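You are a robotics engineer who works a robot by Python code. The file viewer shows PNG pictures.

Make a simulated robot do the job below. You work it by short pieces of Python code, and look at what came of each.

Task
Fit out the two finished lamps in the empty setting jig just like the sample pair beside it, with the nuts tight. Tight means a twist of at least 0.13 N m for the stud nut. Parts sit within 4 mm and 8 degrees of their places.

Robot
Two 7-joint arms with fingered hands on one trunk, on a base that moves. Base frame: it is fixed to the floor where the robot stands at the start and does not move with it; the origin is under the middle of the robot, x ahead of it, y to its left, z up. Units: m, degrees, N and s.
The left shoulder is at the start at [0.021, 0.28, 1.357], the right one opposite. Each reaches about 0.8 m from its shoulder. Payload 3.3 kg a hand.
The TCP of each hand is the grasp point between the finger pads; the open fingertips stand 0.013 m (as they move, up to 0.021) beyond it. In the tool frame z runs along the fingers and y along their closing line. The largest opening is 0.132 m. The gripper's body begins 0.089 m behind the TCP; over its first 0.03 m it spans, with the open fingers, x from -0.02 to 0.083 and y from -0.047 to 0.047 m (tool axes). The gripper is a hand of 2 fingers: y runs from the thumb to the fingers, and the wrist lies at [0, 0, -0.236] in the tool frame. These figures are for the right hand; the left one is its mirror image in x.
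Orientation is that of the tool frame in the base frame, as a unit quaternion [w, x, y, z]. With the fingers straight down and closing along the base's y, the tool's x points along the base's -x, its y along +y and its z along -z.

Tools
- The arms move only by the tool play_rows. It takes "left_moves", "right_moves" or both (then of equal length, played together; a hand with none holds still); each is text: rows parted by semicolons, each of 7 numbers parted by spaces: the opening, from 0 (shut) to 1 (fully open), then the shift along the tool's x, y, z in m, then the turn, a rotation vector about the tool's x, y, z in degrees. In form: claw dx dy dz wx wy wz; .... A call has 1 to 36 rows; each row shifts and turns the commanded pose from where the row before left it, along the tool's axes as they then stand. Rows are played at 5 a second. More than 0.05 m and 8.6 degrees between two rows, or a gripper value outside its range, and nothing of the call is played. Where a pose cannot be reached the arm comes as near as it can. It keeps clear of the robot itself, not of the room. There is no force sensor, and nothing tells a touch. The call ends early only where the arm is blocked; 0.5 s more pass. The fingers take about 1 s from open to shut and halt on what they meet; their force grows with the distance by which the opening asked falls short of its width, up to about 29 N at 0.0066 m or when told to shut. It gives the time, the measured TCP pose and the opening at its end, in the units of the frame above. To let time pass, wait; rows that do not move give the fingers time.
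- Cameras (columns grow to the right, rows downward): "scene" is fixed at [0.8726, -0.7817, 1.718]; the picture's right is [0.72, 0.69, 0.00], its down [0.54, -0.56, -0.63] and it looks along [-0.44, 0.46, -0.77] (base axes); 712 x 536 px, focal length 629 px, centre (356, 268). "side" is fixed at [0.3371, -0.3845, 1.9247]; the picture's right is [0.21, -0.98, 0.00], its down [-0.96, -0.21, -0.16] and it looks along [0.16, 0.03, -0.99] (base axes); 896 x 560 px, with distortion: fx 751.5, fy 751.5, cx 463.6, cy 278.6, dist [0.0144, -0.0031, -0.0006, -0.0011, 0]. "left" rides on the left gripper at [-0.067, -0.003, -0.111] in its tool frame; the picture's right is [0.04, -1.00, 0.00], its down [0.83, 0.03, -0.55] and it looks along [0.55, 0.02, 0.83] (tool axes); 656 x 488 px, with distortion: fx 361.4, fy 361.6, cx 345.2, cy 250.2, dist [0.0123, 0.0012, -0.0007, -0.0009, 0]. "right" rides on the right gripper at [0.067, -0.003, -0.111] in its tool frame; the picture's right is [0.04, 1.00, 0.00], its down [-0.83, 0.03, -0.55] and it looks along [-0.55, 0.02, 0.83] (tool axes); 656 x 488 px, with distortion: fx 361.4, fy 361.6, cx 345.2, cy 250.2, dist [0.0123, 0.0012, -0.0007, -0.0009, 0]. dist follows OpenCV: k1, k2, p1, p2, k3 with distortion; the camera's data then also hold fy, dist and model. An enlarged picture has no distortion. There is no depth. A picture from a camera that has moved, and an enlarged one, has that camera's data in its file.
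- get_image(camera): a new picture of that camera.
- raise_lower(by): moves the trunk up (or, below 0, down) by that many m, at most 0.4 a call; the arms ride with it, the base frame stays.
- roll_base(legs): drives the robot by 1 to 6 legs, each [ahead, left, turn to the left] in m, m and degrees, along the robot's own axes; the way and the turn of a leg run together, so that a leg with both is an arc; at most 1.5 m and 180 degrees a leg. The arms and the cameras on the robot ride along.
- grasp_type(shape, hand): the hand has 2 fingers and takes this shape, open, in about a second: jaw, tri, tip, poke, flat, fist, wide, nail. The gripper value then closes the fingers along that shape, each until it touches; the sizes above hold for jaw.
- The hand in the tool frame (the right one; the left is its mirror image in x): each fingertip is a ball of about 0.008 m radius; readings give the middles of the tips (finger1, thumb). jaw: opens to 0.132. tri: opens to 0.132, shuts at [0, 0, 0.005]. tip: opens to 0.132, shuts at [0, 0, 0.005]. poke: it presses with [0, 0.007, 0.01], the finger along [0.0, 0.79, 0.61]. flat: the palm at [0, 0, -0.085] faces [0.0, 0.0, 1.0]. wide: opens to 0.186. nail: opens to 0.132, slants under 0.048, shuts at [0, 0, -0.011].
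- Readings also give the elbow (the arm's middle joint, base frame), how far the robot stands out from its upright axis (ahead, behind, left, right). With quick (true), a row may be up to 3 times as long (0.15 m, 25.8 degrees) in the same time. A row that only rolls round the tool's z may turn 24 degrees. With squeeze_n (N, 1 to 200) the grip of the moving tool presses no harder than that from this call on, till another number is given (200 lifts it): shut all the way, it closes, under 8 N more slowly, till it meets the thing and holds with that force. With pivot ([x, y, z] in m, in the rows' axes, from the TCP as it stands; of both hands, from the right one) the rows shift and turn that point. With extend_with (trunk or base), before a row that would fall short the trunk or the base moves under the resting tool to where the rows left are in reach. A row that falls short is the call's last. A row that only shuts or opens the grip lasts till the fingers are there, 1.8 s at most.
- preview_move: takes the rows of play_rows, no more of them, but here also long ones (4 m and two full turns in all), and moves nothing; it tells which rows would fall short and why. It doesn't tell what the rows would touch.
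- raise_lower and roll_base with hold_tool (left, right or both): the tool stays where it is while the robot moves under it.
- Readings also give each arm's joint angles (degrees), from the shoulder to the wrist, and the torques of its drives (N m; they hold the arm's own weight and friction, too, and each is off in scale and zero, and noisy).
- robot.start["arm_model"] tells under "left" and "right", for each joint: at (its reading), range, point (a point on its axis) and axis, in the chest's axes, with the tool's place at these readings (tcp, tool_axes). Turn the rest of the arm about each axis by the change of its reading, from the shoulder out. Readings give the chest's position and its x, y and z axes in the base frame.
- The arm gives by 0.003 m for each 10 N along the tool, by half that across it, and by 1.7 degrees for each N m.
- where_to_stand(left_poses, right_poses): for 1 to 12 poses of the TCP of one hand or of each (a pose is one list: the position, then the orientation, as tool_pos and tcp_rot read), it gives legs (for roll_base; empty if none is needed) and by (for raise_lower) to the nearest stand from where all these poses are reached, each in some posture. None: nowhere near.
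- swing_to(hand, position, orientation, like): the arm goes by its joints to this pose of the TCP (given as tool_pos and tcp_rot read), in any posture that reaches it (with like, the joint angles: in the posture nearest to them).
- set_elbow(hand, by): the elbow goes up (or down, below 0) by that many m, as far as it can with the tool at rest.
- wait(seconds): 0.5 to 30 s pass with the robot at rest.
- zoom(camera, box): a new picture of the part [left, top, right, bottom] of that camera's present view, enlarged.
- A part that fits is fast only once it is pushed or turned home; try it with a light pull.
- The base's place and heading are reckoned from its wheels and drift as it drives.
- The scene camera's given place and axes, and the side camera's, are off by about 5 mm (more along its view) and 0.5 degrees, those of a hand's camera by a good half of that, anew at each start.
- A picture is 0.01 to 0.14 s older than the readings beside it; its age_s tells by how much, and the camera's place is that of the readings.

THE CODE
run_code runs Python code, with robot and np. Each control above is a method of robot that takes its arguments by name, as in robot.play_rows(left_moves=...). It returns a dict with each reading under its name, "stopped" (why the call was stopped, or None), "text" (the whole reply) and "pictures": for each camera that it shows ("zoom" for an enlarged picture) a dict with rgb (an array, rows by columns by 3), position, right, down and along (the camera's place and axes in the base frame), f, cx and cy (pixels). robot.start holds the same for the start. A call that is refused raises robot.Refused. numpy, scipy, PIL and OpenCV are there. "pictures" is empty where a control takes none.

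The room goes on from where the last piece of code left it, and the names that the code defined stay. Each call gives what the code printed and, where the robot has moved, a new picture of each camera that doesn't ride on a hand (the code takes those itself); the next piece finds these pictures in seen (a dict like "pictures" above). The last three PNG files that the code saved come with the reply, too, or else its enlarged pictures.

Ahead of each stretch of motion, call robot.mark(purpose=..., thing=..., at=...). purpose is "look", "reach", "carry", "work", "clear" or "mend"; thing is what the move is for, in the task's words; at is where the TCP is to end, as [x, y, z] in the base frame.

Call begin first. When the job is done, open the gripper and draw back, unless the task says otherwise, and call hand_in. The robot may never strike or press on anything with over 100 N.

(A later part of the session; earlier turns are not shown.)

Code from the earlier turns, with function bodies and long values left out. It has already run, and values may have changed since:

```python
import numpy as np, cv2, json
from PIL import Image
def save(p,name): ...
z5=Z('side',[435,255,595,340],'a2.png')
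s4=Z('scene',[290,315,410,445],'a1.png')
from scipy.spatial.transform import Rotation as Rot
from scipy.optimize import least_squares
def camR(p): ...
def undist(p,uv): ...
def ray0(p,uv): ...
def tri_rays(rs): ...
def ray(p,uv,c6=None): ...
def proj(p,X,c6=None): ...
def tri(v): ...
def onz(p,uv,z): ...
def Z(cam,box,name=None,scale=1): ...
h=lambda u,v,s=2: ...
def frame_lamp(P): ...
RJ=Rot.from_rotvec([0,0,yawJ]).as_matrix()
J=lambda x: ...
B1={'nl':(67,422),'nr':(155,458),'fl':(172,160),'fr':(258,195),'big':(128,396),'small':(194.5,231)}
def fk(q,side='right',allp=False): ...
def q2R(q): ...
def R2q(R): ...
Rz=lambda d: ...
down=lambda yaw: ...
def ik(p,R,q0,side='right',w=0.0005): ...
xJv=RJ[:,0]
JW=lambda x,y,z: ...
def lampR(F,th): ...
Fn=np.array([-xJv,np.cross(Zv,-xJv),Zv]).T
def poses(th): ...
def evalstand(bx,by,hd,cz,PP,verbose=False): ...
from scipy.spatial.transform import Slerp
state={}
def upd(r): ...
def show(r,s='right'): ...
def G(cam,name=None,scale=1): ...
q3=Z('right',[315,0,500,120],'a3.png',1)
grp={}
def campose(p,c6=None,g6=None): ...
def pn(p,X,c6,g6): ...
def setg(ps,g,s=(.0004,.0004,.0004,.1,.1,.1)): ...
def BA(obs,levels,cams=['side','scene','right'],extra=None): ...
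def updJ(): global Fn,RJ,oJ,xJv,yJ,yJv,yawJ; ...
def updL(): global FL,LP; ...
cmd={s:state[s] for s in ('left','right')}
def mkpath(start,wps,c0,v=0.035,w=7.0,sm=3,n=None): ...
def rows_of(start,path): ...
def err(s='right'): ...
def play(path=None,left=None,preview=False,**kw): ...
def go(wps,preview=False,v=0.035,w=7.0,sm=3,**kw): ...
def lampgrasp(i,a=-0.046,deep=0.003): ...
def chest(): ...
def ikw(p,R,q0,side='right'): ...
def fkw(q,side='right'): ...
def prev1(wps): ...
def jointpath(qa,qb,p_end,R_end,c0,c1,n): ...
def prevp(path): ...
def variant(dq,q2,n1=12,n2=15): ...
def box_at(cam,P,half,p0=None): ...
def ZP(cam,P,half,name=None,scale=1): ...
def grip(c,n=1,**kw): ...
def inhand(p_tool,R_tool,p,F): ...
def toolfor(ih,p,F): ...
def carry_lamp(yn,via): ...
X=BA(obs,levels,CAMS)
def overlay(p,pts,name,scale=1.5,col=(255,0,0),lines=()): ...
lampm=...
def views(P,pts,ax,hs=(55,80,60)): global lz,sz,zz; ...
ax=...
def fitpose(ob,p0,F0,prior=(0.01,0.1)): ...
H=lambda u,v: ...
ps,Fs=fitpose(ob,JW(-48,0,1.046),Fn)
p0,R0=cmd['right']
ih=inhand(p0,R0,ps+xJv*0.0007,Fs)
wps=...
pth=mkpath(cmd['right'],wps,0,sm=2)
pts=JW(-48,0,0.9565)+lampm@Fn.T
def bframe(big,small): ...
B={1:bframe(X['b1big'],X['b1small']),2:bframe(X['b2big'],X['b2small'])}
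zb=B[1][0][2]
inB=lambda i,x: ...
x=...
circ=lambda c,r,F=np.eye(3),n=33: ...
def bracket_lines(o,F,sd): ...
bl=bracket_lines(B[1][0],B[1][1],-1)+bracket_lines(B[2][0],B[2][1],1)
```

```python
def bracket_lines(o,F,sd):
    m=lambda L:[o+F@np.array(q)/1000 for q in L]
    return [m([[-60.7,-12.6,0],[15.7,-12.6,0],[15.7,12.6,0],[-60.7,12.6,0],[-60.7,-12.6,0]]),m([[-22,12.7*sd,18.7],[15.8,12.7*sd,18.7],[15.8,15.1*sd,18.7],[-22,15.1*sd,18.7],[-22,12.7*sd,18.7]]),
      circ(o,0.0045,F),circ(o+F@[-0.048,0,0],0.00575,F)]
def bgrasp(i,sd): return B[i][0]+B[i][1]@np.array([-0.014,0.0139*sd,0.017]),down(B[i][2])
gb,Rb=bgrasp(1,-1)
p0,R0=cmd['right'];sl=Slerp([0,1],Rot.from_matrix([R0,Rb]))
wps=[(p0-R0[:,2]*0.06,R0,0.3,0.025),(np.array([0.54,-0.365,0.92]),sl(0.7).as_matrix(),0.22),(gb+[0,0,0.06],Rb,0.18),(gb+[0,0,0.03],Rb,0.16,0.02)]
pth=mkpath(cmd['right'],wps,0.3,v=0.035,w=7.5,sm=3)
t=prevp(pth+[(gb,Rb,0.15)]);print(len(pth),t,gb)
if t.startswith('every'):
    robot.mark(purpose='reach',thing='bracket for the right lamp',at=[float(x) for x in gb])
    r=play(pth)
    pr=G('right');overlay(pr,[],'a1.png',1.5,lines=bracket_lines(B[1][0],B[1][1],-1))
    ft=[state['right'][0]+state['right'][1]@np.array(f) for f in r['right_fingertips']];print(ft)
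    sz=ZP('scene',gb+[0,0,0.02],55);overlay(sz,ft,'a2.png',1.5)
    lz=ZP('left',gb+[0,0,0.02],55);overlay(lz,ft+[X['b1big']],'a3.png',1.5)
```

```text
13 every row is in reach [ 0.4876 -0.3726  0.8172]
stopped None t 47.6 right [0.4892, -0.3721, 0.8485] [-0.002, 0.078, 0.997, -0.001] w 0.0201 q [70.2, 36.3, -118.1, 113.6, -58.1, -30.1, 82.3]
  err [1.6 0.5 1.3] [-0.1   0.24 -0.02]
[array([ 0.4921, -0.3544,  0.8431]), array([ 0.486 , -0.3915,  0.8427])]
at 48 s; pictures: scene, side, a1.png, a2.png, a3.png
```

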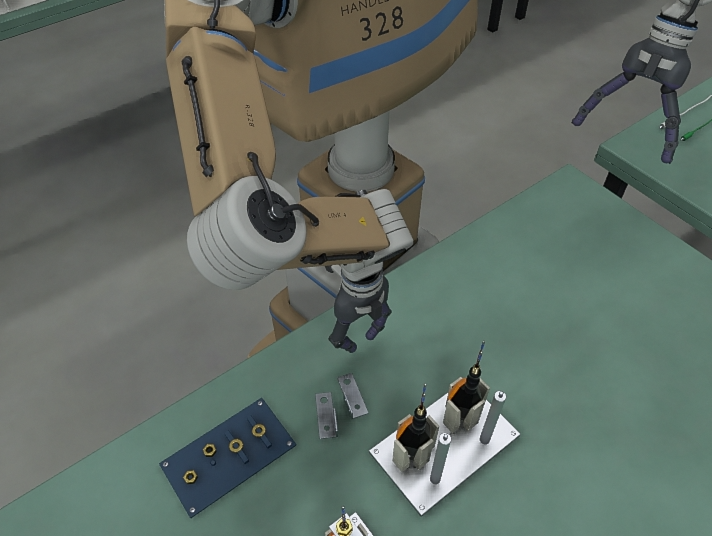

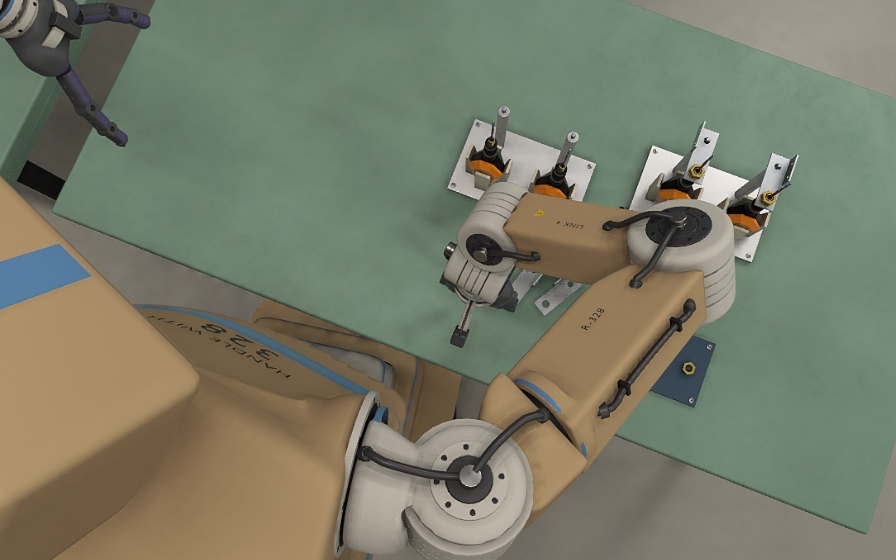

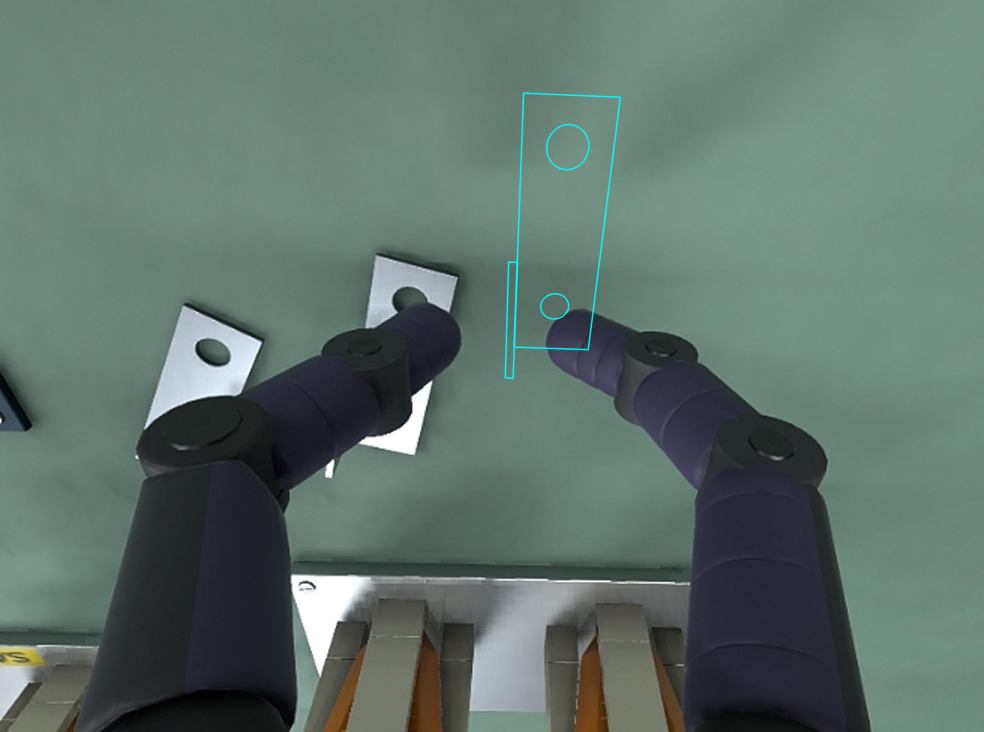

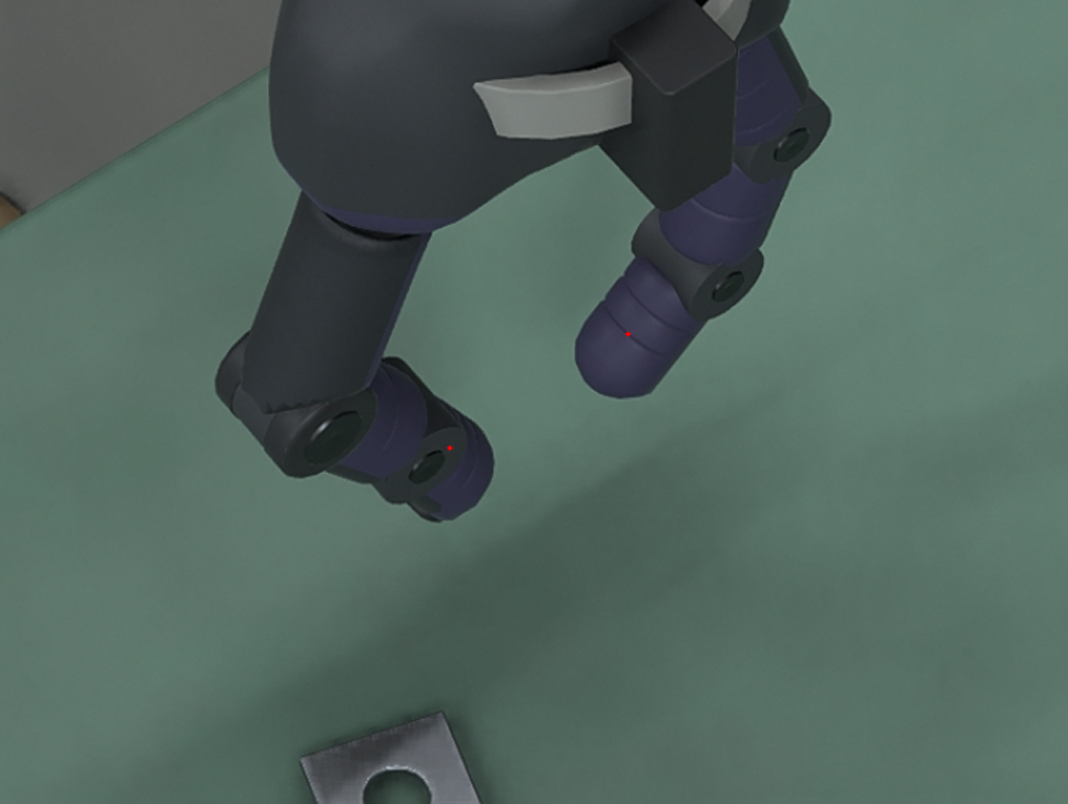

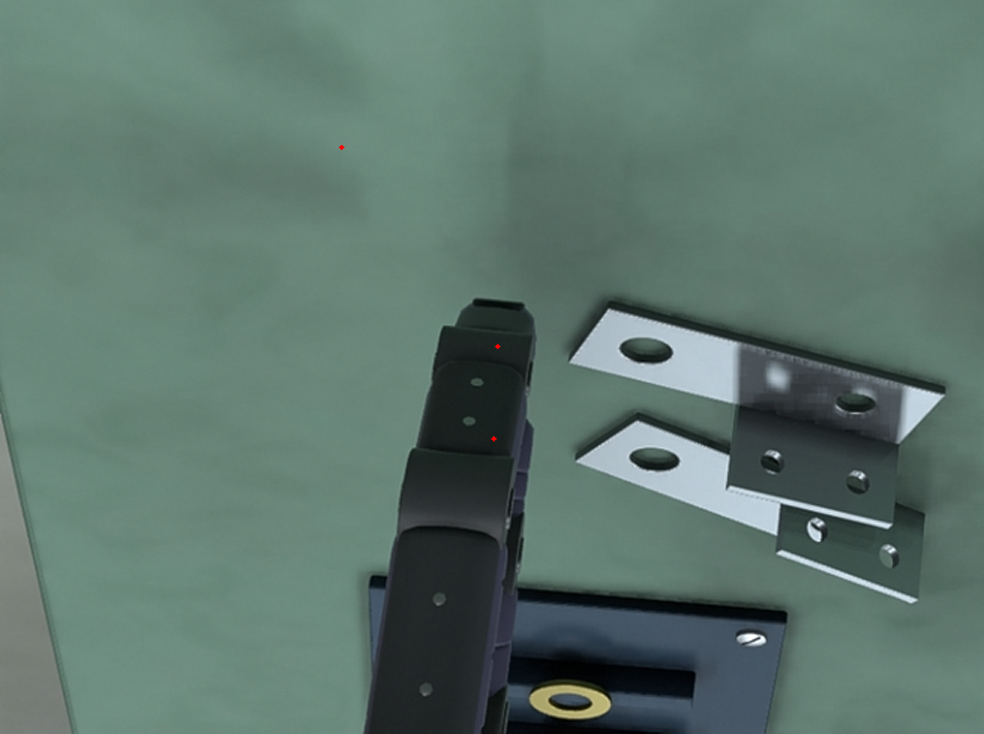

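```python
sb=Z('scene',[295,360,395,445],'a1.png',2)
zb_=Z('side',[490,255,600,325],'a2.png',1)
print(onz(sb,(0,0),0.8))
```

```text
[ 0.4101 -0.4671  0.8   ]
at 48 s; pictures: a1.png, a2.png
```

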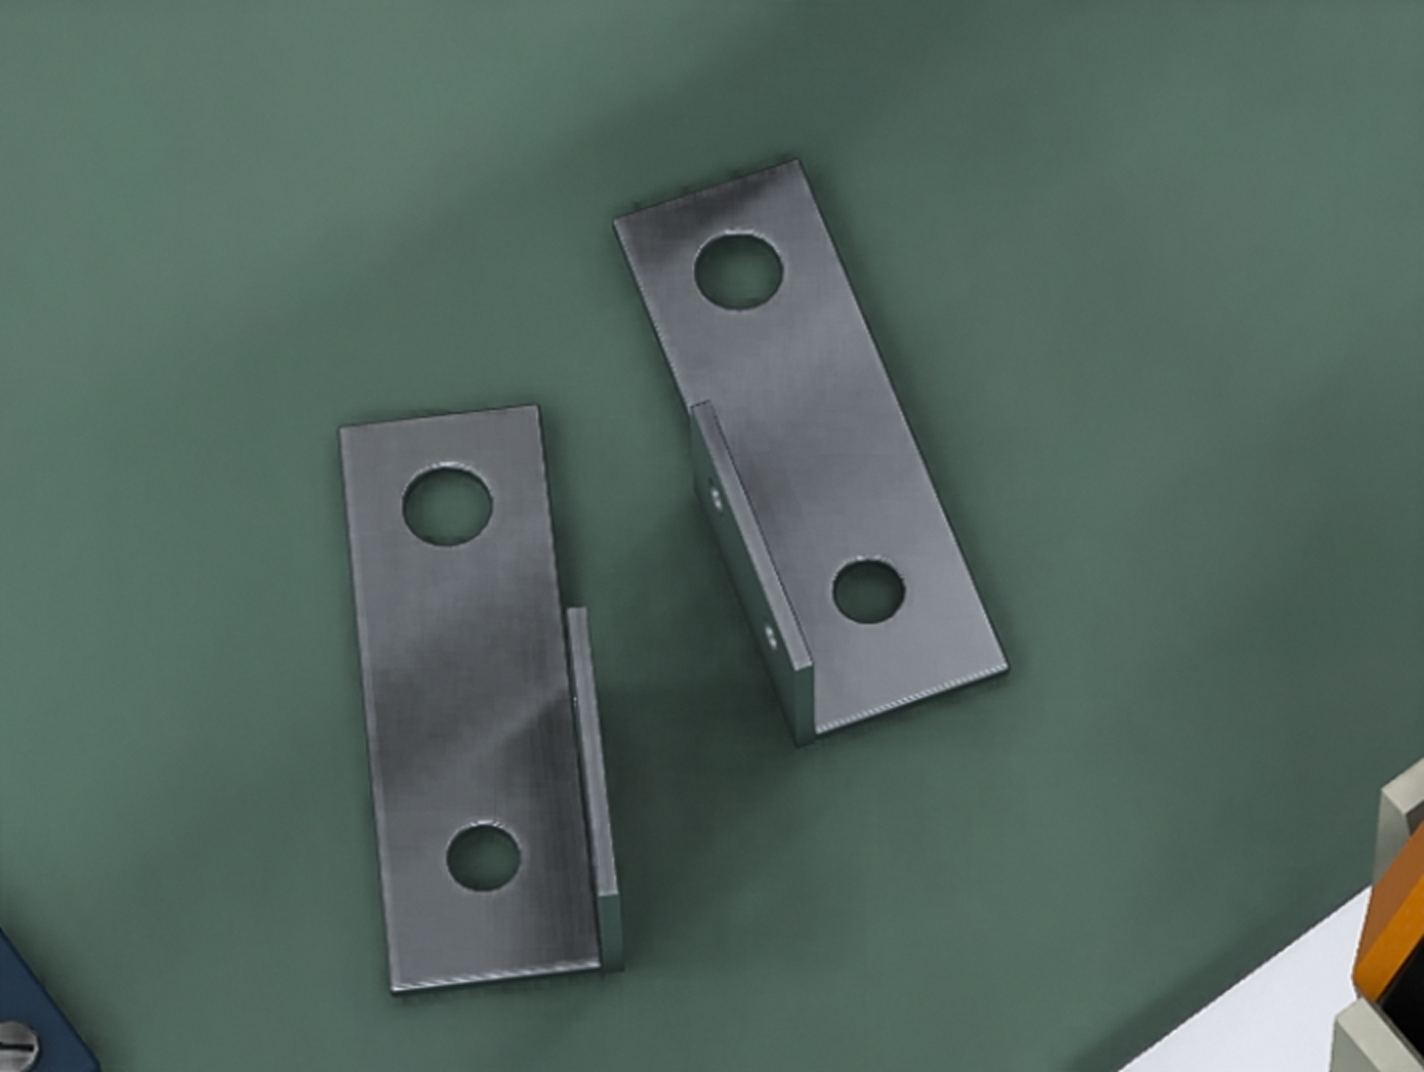

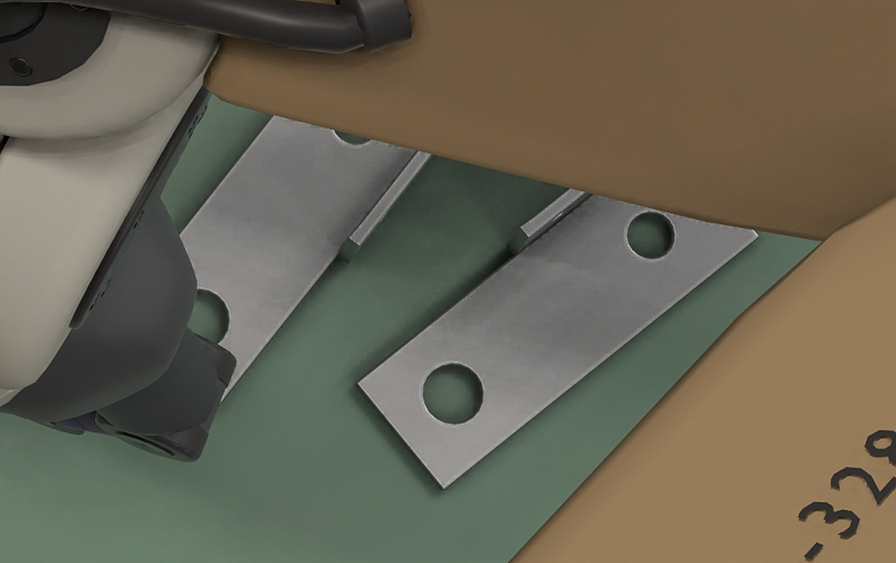

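```python
zB=0.8002
print(onz(sb,h(447.5,505),zB),X['b2big'],onz(sb,h(484,856),zB),X['b2small'])
X['b1big']=onz(sb,h(738.5,270),zB);X['b1small']=onz(sb,h(869,590),zB)
B[1]=bframe(X['b1big'],X['b1small']);print(B[1][0],B[1][2],np.linalg.norm(X['b1big']-X['b1small']))
for xx in (-22,0,16): print('b2 flange in b1 frame',inB(1,B[2][0]+B[2][1]@np.array([xx,15.1,18.7])/1000))
tz=Z('right',[260,170,410,282]);overlay(tz,ft,'a1.png',2)
overlay(pr,[X['jNR'],X['tFL']],'a2.png',1.5,lines=bracket_lines(B[1][0],B[1][1],-1)+bracket_lines(B[2][0],B[2][1],1))
print((proj(lz,X['tFL'])+.5)*1.5,(proj(lz,X['w1'])+.5)*1.5,(proj(lz,X['b2big'])+.5)*1.5,(proj(lz,X['b1big'])+.5)*1.5)
print(r['right_fingertips'])
```

```text
[ 0.5058 -0.4773  0.8002] [ 0.5058 -0.4774  0.8002] [ 0.5432 -0.5073  0.8002] [ 0.5433 -0.5075  0.8002]
[ 0.5524 -0.4487  0.8002] -25.57923665198779 0.04834862202930851
b2 flange in b1 frame [ -0.8 -37.2  18.7]
b2 flange in b1 frame [ 20.6 -42.3  18.7]
b2 flange in b1 frame [ 36.2 -45.9  18.7]
[762.0991 636.4275] [580.9825 698.0247] [665.0401 456.2507] [655.6989 346.4082]
[[-0.0001, 0.0179, 0.0054], [0.0001, -0.0196, 0.0058]]
at 48 s; pictures: a1.png, a2.png
```

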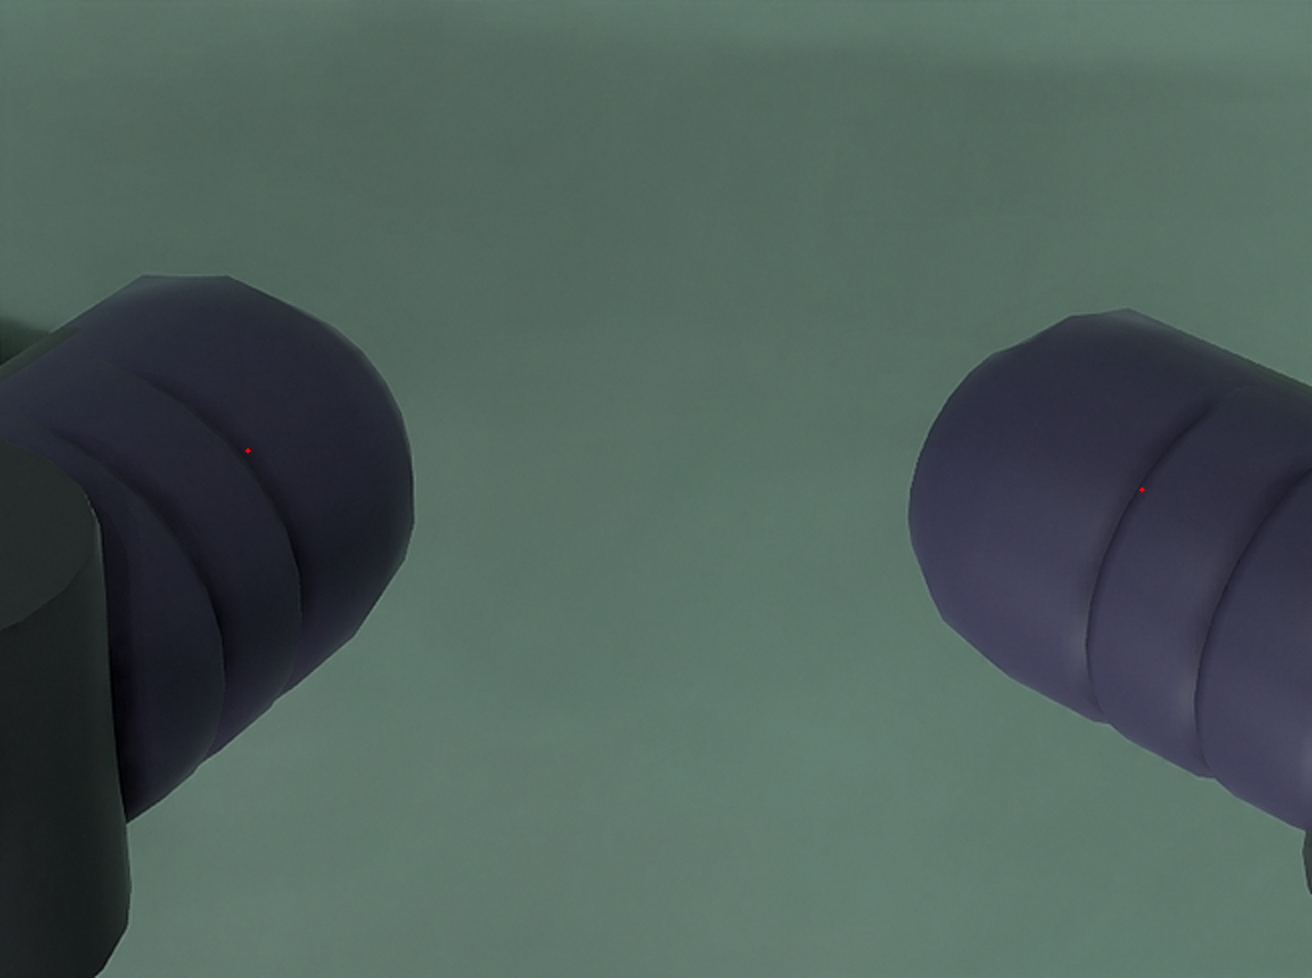

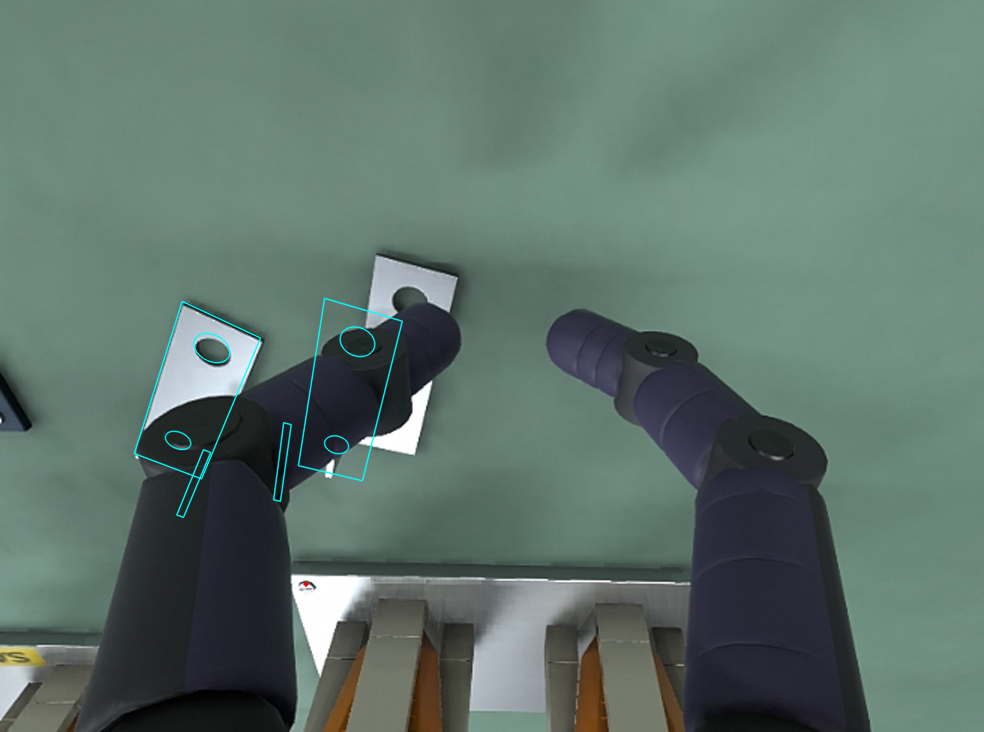

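```python
TOFF=np.array([-0.0016,-0.0016,0.005])   # real pinch centre in the tool frame (from the pictures)
def bgrasp(i,sd):
    R=down(B[i][2]);return B[i][0]+B[i][1]@np.array([-0.015,0.0139*sd,0.0125])-R@TOFF-np.array([0.001,0,0.0008]),R
gb,Rb=bgrasp(1,-1)
robot.mark(purpose='reach',thing='bracket for the right lamp, at its new place',at=[float(x) for x in gb])
r=go([(gb+[0,0,0.034],Rb,0.13,0.03),(gb+[0,0,0.018],Rb,0.12,0.012),(gb,Rb,0.12,0.01)],sm=2)
ft=[state['right'][0]+state['right'][1]@(np.array(f)+TOFF*[1,1,0]) for f in r['right_fingertips']];print([inB(1,f) for f in ft])
bl=bracket_lines(B[1][0],B[1][1],-1)
tz=Z('right',[200,60,470,262]);overlay(tz,ft,'a1.png',1.5,lines=bl)
sz=ZP('scene',gb+[0,0,0.01],55);overlay(sz,ft,'a2.png',1.5,lines=bl)
lz=ZP('left',gb,55);overlay(lz,ft,'a3.png',1,lines=bl)
```

```text
stopped None t 49.9 right [0.5324, -0.4523, 0.8187] [-0.002, 0.219, 0.976, -0.001] w 0.0169 q [66.5, 46.3, -116.5, 97.5, -47.8, -21.2, 72.8]
  err [1.3 0.4 1.8] [-0.06  0.25  0.29]
[array([-14.9,   2.5,  12.8]), array([-15.1, -30.4,  13.7])]
at 50 s; pictures: scene, side, a1.png, a2.png, a3.png
```

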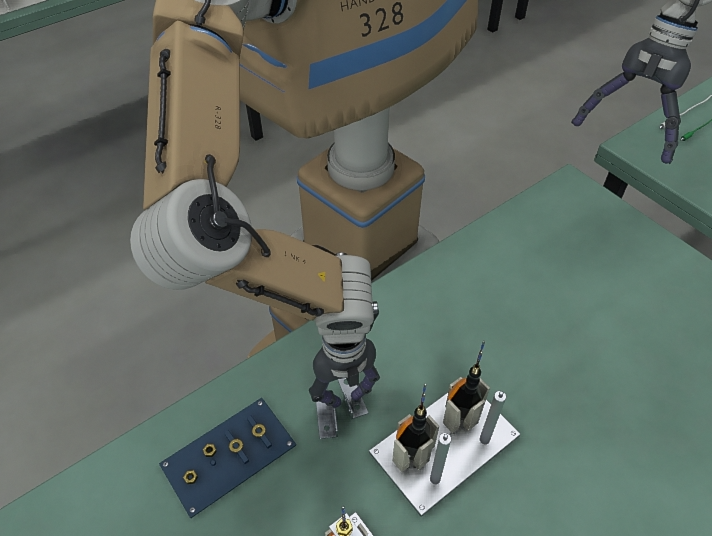

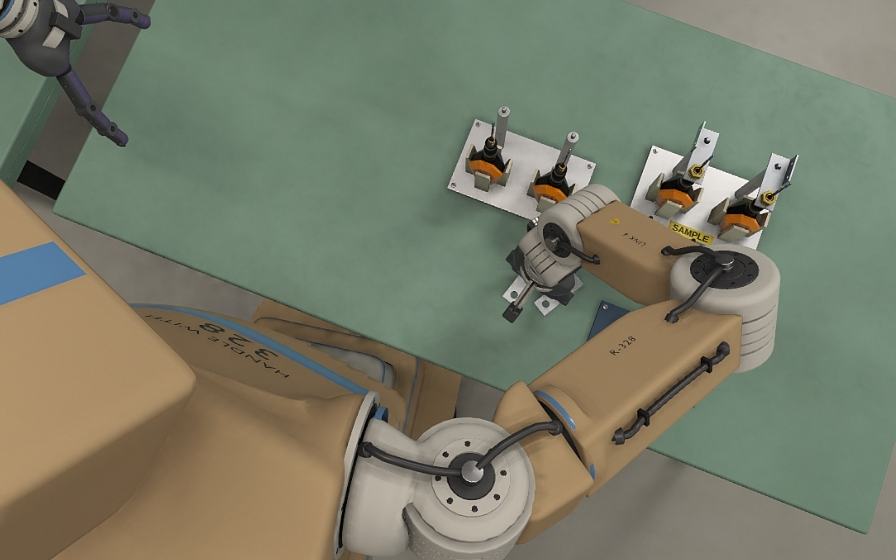

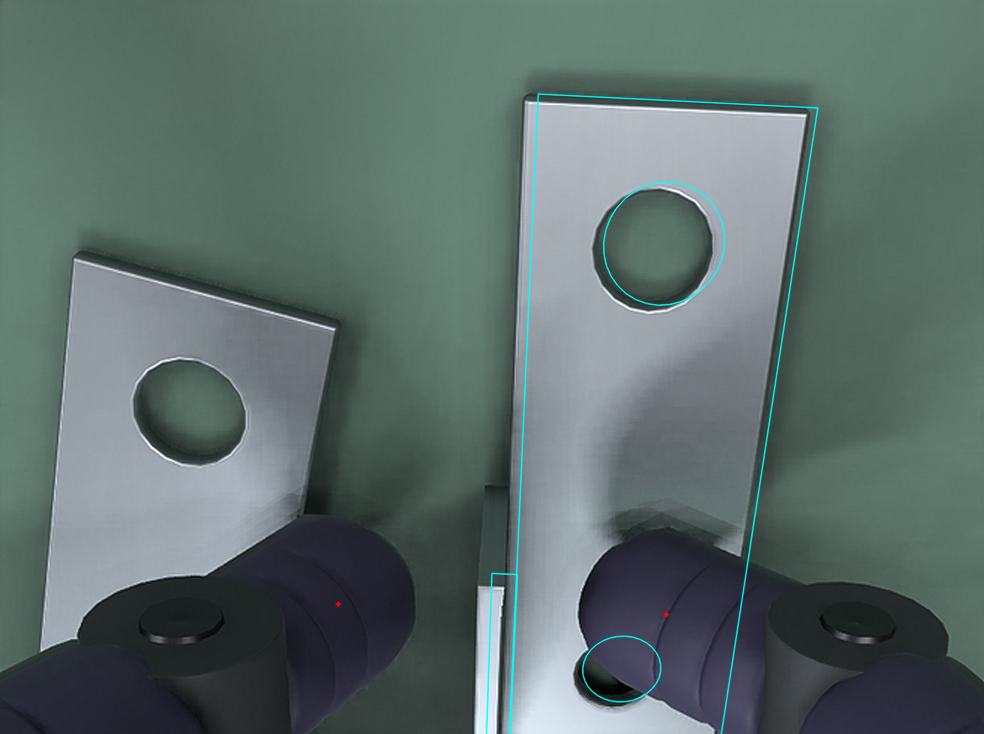

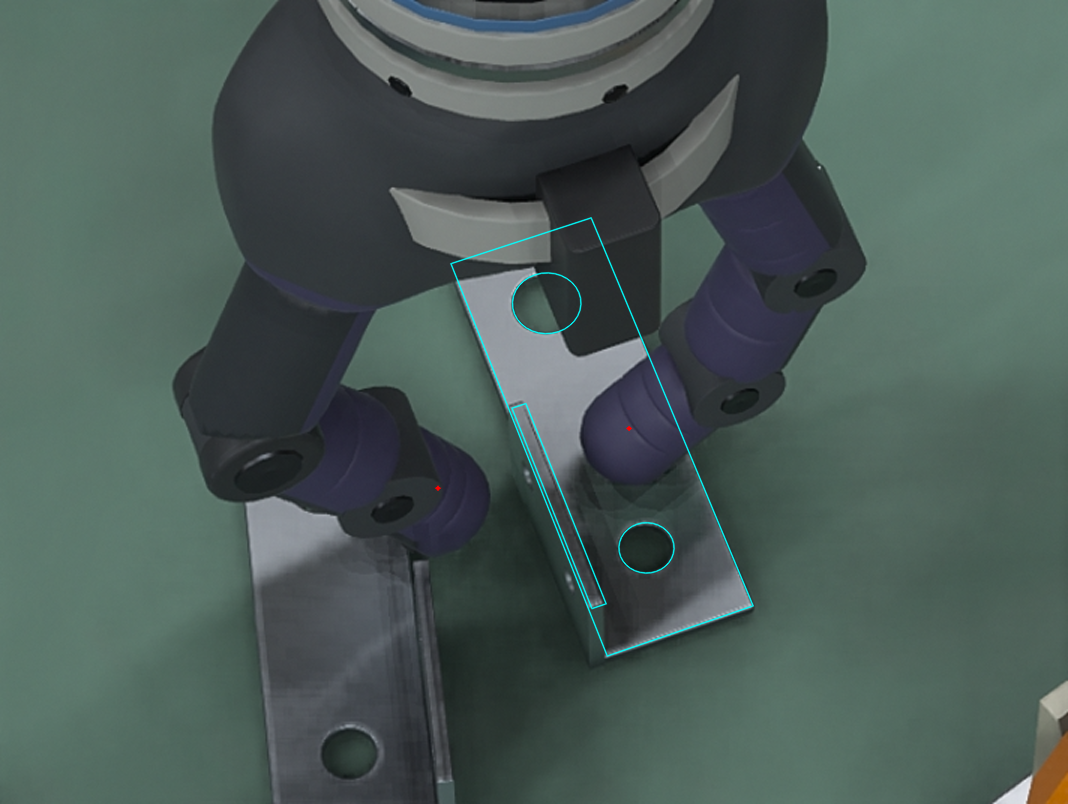

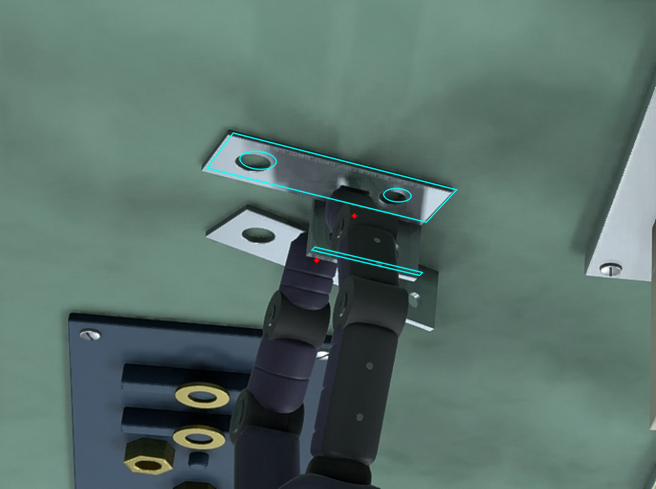

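```python
r=grip(0.0,squeeze_n=16)
tz0=Z('right',[200,60,470,262])
ihb=inhand(*state['right'],B[1][0]+B[1][1]@[0.0004,-0.0004,0],B[1][1]);print(ihb,r['right_fingertips'])
YR=-100.3
ph,Rh=toolfor(ihb,JW(0,YR,1.040),RJ)
p0,R0=cmd['right'];sl=Slerp([0,1],Rot.from_matrix([R0,Rh]))
wps=[(p0+[0,0,0.04],R0,0,0.015),(np.array([0.575,-0.458,0.99]),sl(0.6).as_matrix(),0),(ph-xJv*0.07+[0,0,0.005],Rh,0),(ph,Rh,0,0.025)]
pth=mkpath(cmd['right'],wps,0,v=0.035,w=7,sm=3)
for p,R,c in pth[::2]: print(J(p))
t=prevp(pth+[(ph-[0,0,0.093],Rh,0)]);print(len(pth),t)
if t.startswith('every') and r['right_width']<0.006:
    robot.mark(purpose='carry',thing='bracket onto the right lamp',at=[float(x) for x in ph-[0,0,0.093]])
    r=play(pth)
    tz=Z('right',[200,60,470,262]);Image.fromarray(np.hstack([tz0['rgb'],tz['rgb']])).save('a1.png')
    bl=bracket_lines(JW(0,YR,1.040),RJ,-1)
    sz=ZP('scene',JW(-30,YR,1.0),55);overlay(sz,[],'a2.png',1.5,lines=bl)
    lz=ZP('left',JW(-30,YR,1.0),55);overlay(lz,[X['pinL'],X['pinR']],'a3.png',1.5,lines=bl)
```

```text
stopped None t 51.0 right [0.5322, -0.4525, 0.8182] [-0.002, 0.219, 0.976, -0.001] w 0.0002 q [66.5, 46.3, -116.5, 97.5, -47.7, -21.3, 72.7]
  err [1.1 0.2 1.3] [-0.06  0.25  0.29]
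(array([-0.0171,  0.0117,  0.0179]), array([[-1.    , -0.005 ,  0.0035],
       [-0.005 ,  1.    , -0.0028],
       [-0.0034, -0.0028, -1.    ]])) [[0.0006, 0.0077, 0.0048], [-0.0001, -0.0069, 0.0038]]
[-183.3 -125.8  820. ]
[-183.1 -125.7  842.5]
[-172.6 -125.4  888.9]
[-151.4 -124.7  952.7]
[-122.4 -120.3 1012.6]
[ -82.  -113.2 1055.4]
[ -36.5 -112.  1059.4]
[ -17. -112. 1058.]
15 every row is in reach
stopped None t 54.3 right [0.7003, -0.464, 1.0601] [-0.005, 0.071, 0.997, -0.004] w 0.0003 q [107.3, 34.4, -121.9, 79.2, -71.5, 17.9, 52.5]
  err [2.7 0.3 2.1] [-0.28  0.39  0.27]
at 54 s; pictures: scene, side, a1.png, a2.png, a3.png
```

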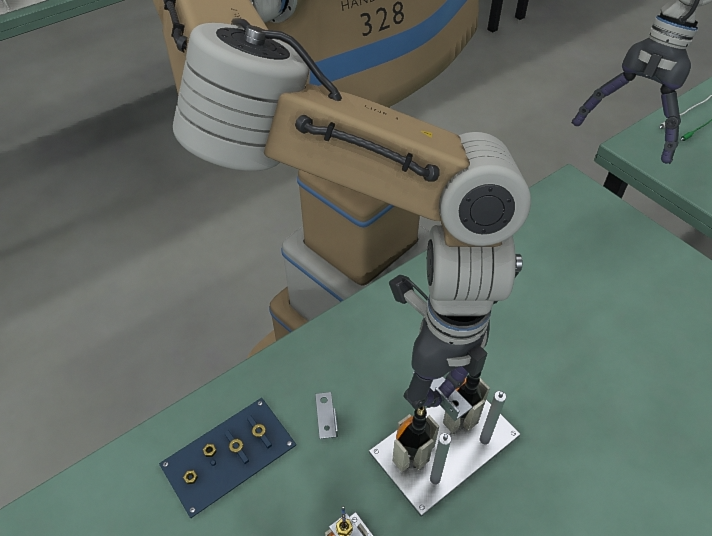

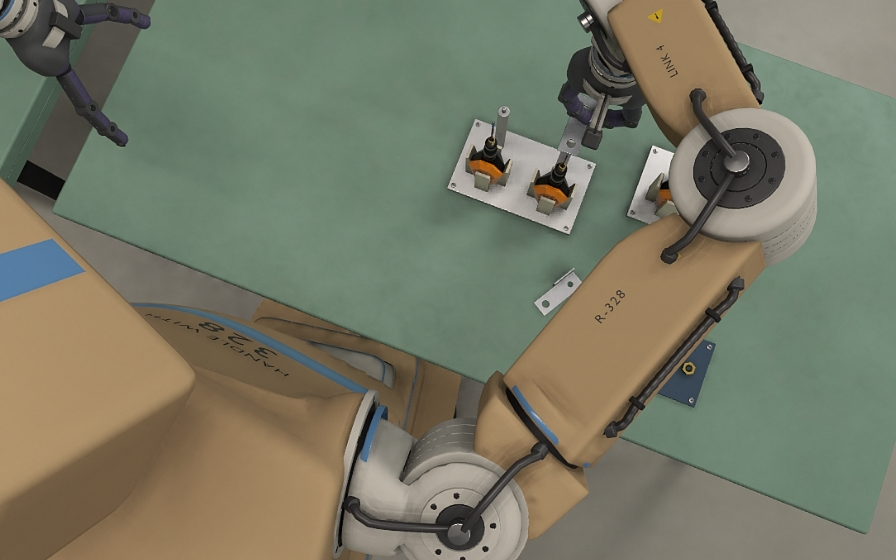

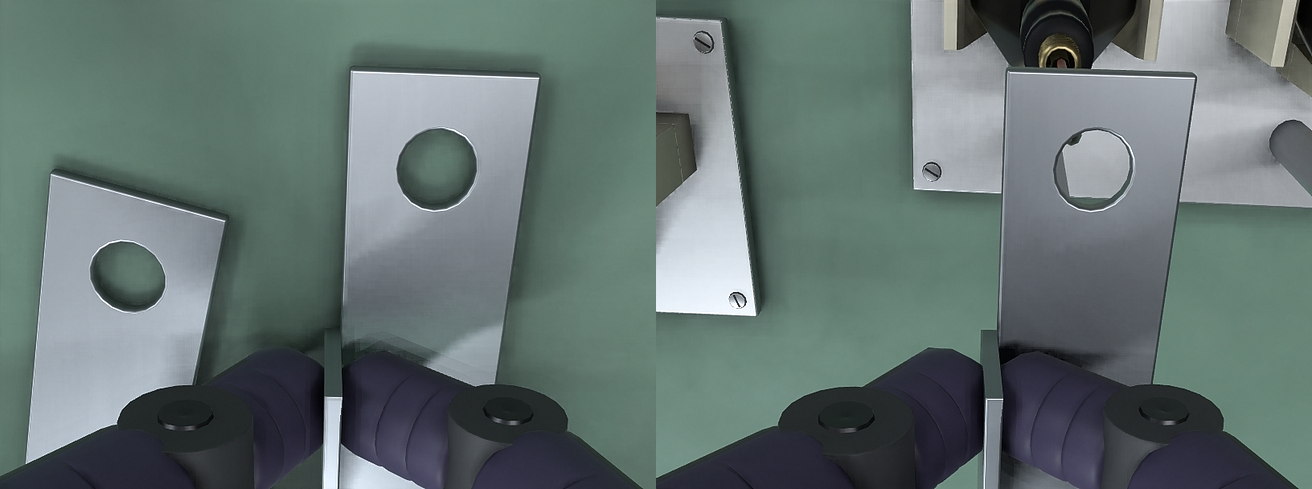

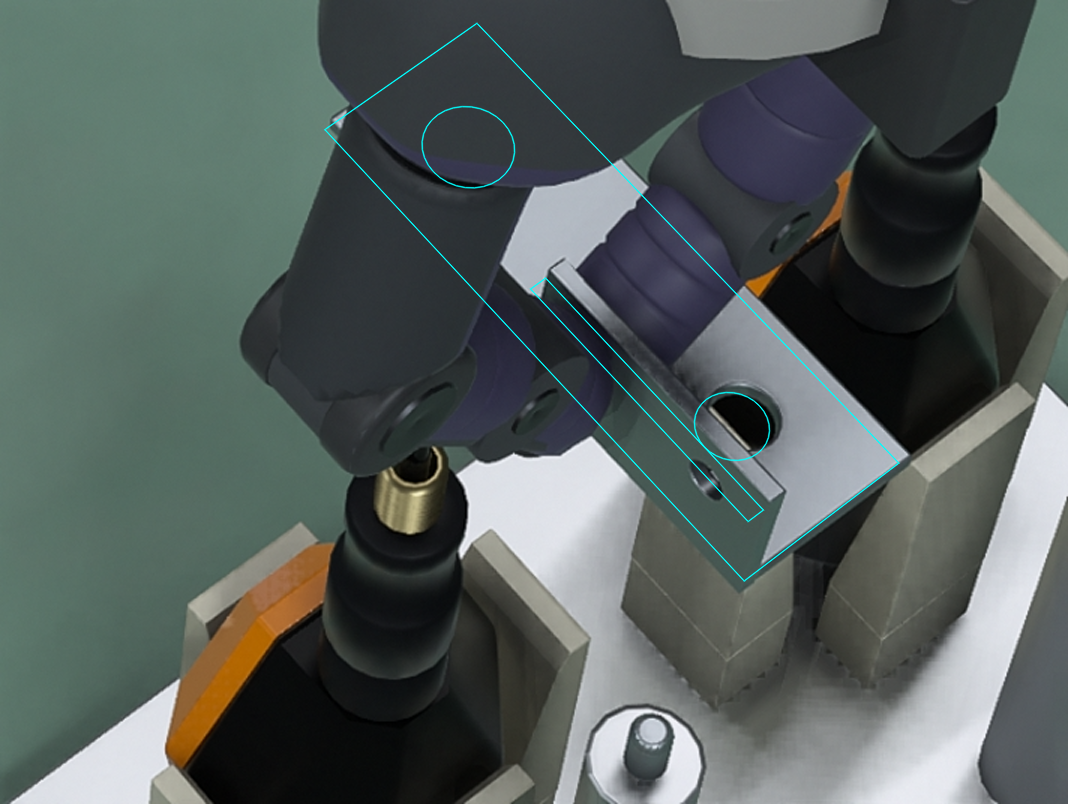

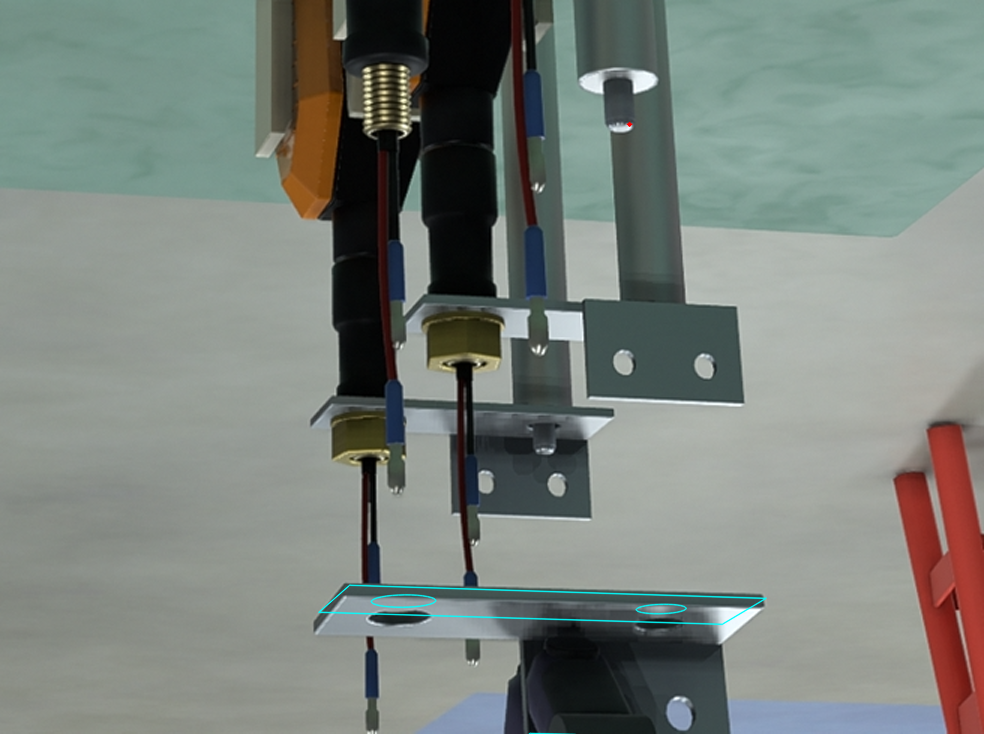

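```python
gcount=[0]
def reg(p,obs_,s=(.0007,.0007,.0007,.3,.3,.1)):
    """re-register a hand camera picture on known landmarks: obs_=[(X,uv)]"""
    sg=np.array([*s[:3],*np.radians(s[3:])]) if p['cam']=='right' else np.array([.0007,.0007,.0007,*np.radians([.3,.3,.3])])
    nn=np.array([undist(p,uv) for _,uv in obs_]);XX=np.array([x for x,_ in obs_])
    f=lambda g:np.concatenate([g/sg,((pn(p,XX,None,g)-nn)*p['f']/0.6).ravel()])
    s_=least_squares(f,np.zeros(6),x_scale=0.001);gcount[0]+=1;g='r%d'%gcount[0];grp[g]=s_.x;p['g']=g
    print('reg',p['cam'],s_.x[:3]*1000,np.degrees(s_.x[3:]),'res',np.round(s_.fun[6:]*0.6,1))
reg(lz,[(X['pinR'],H(621,125.5))])
zz=ZP('side',JW(-40,YR,1.0),60);overlay(zz,[X['pinR']],'a1.png',2,lines=bl+[[JW(-48,YR,0.9445),JW(-48,YR,1.04)]])
tz=Z('right',[280,30,480,180]);overlay(tz,[X['pinR'],X['jFR']],'a2.png',2,lines=bl+[[JW(-48,YR,0.9445),JW(-48,YR,1.04)]])
```

```text
reg left [ 0.0587  0.0122 -0.0089] [ 0.026  -0.0342  0.1245] res [ 0. -0.]
at 54 s; pictures: a1.png, a2.png
```

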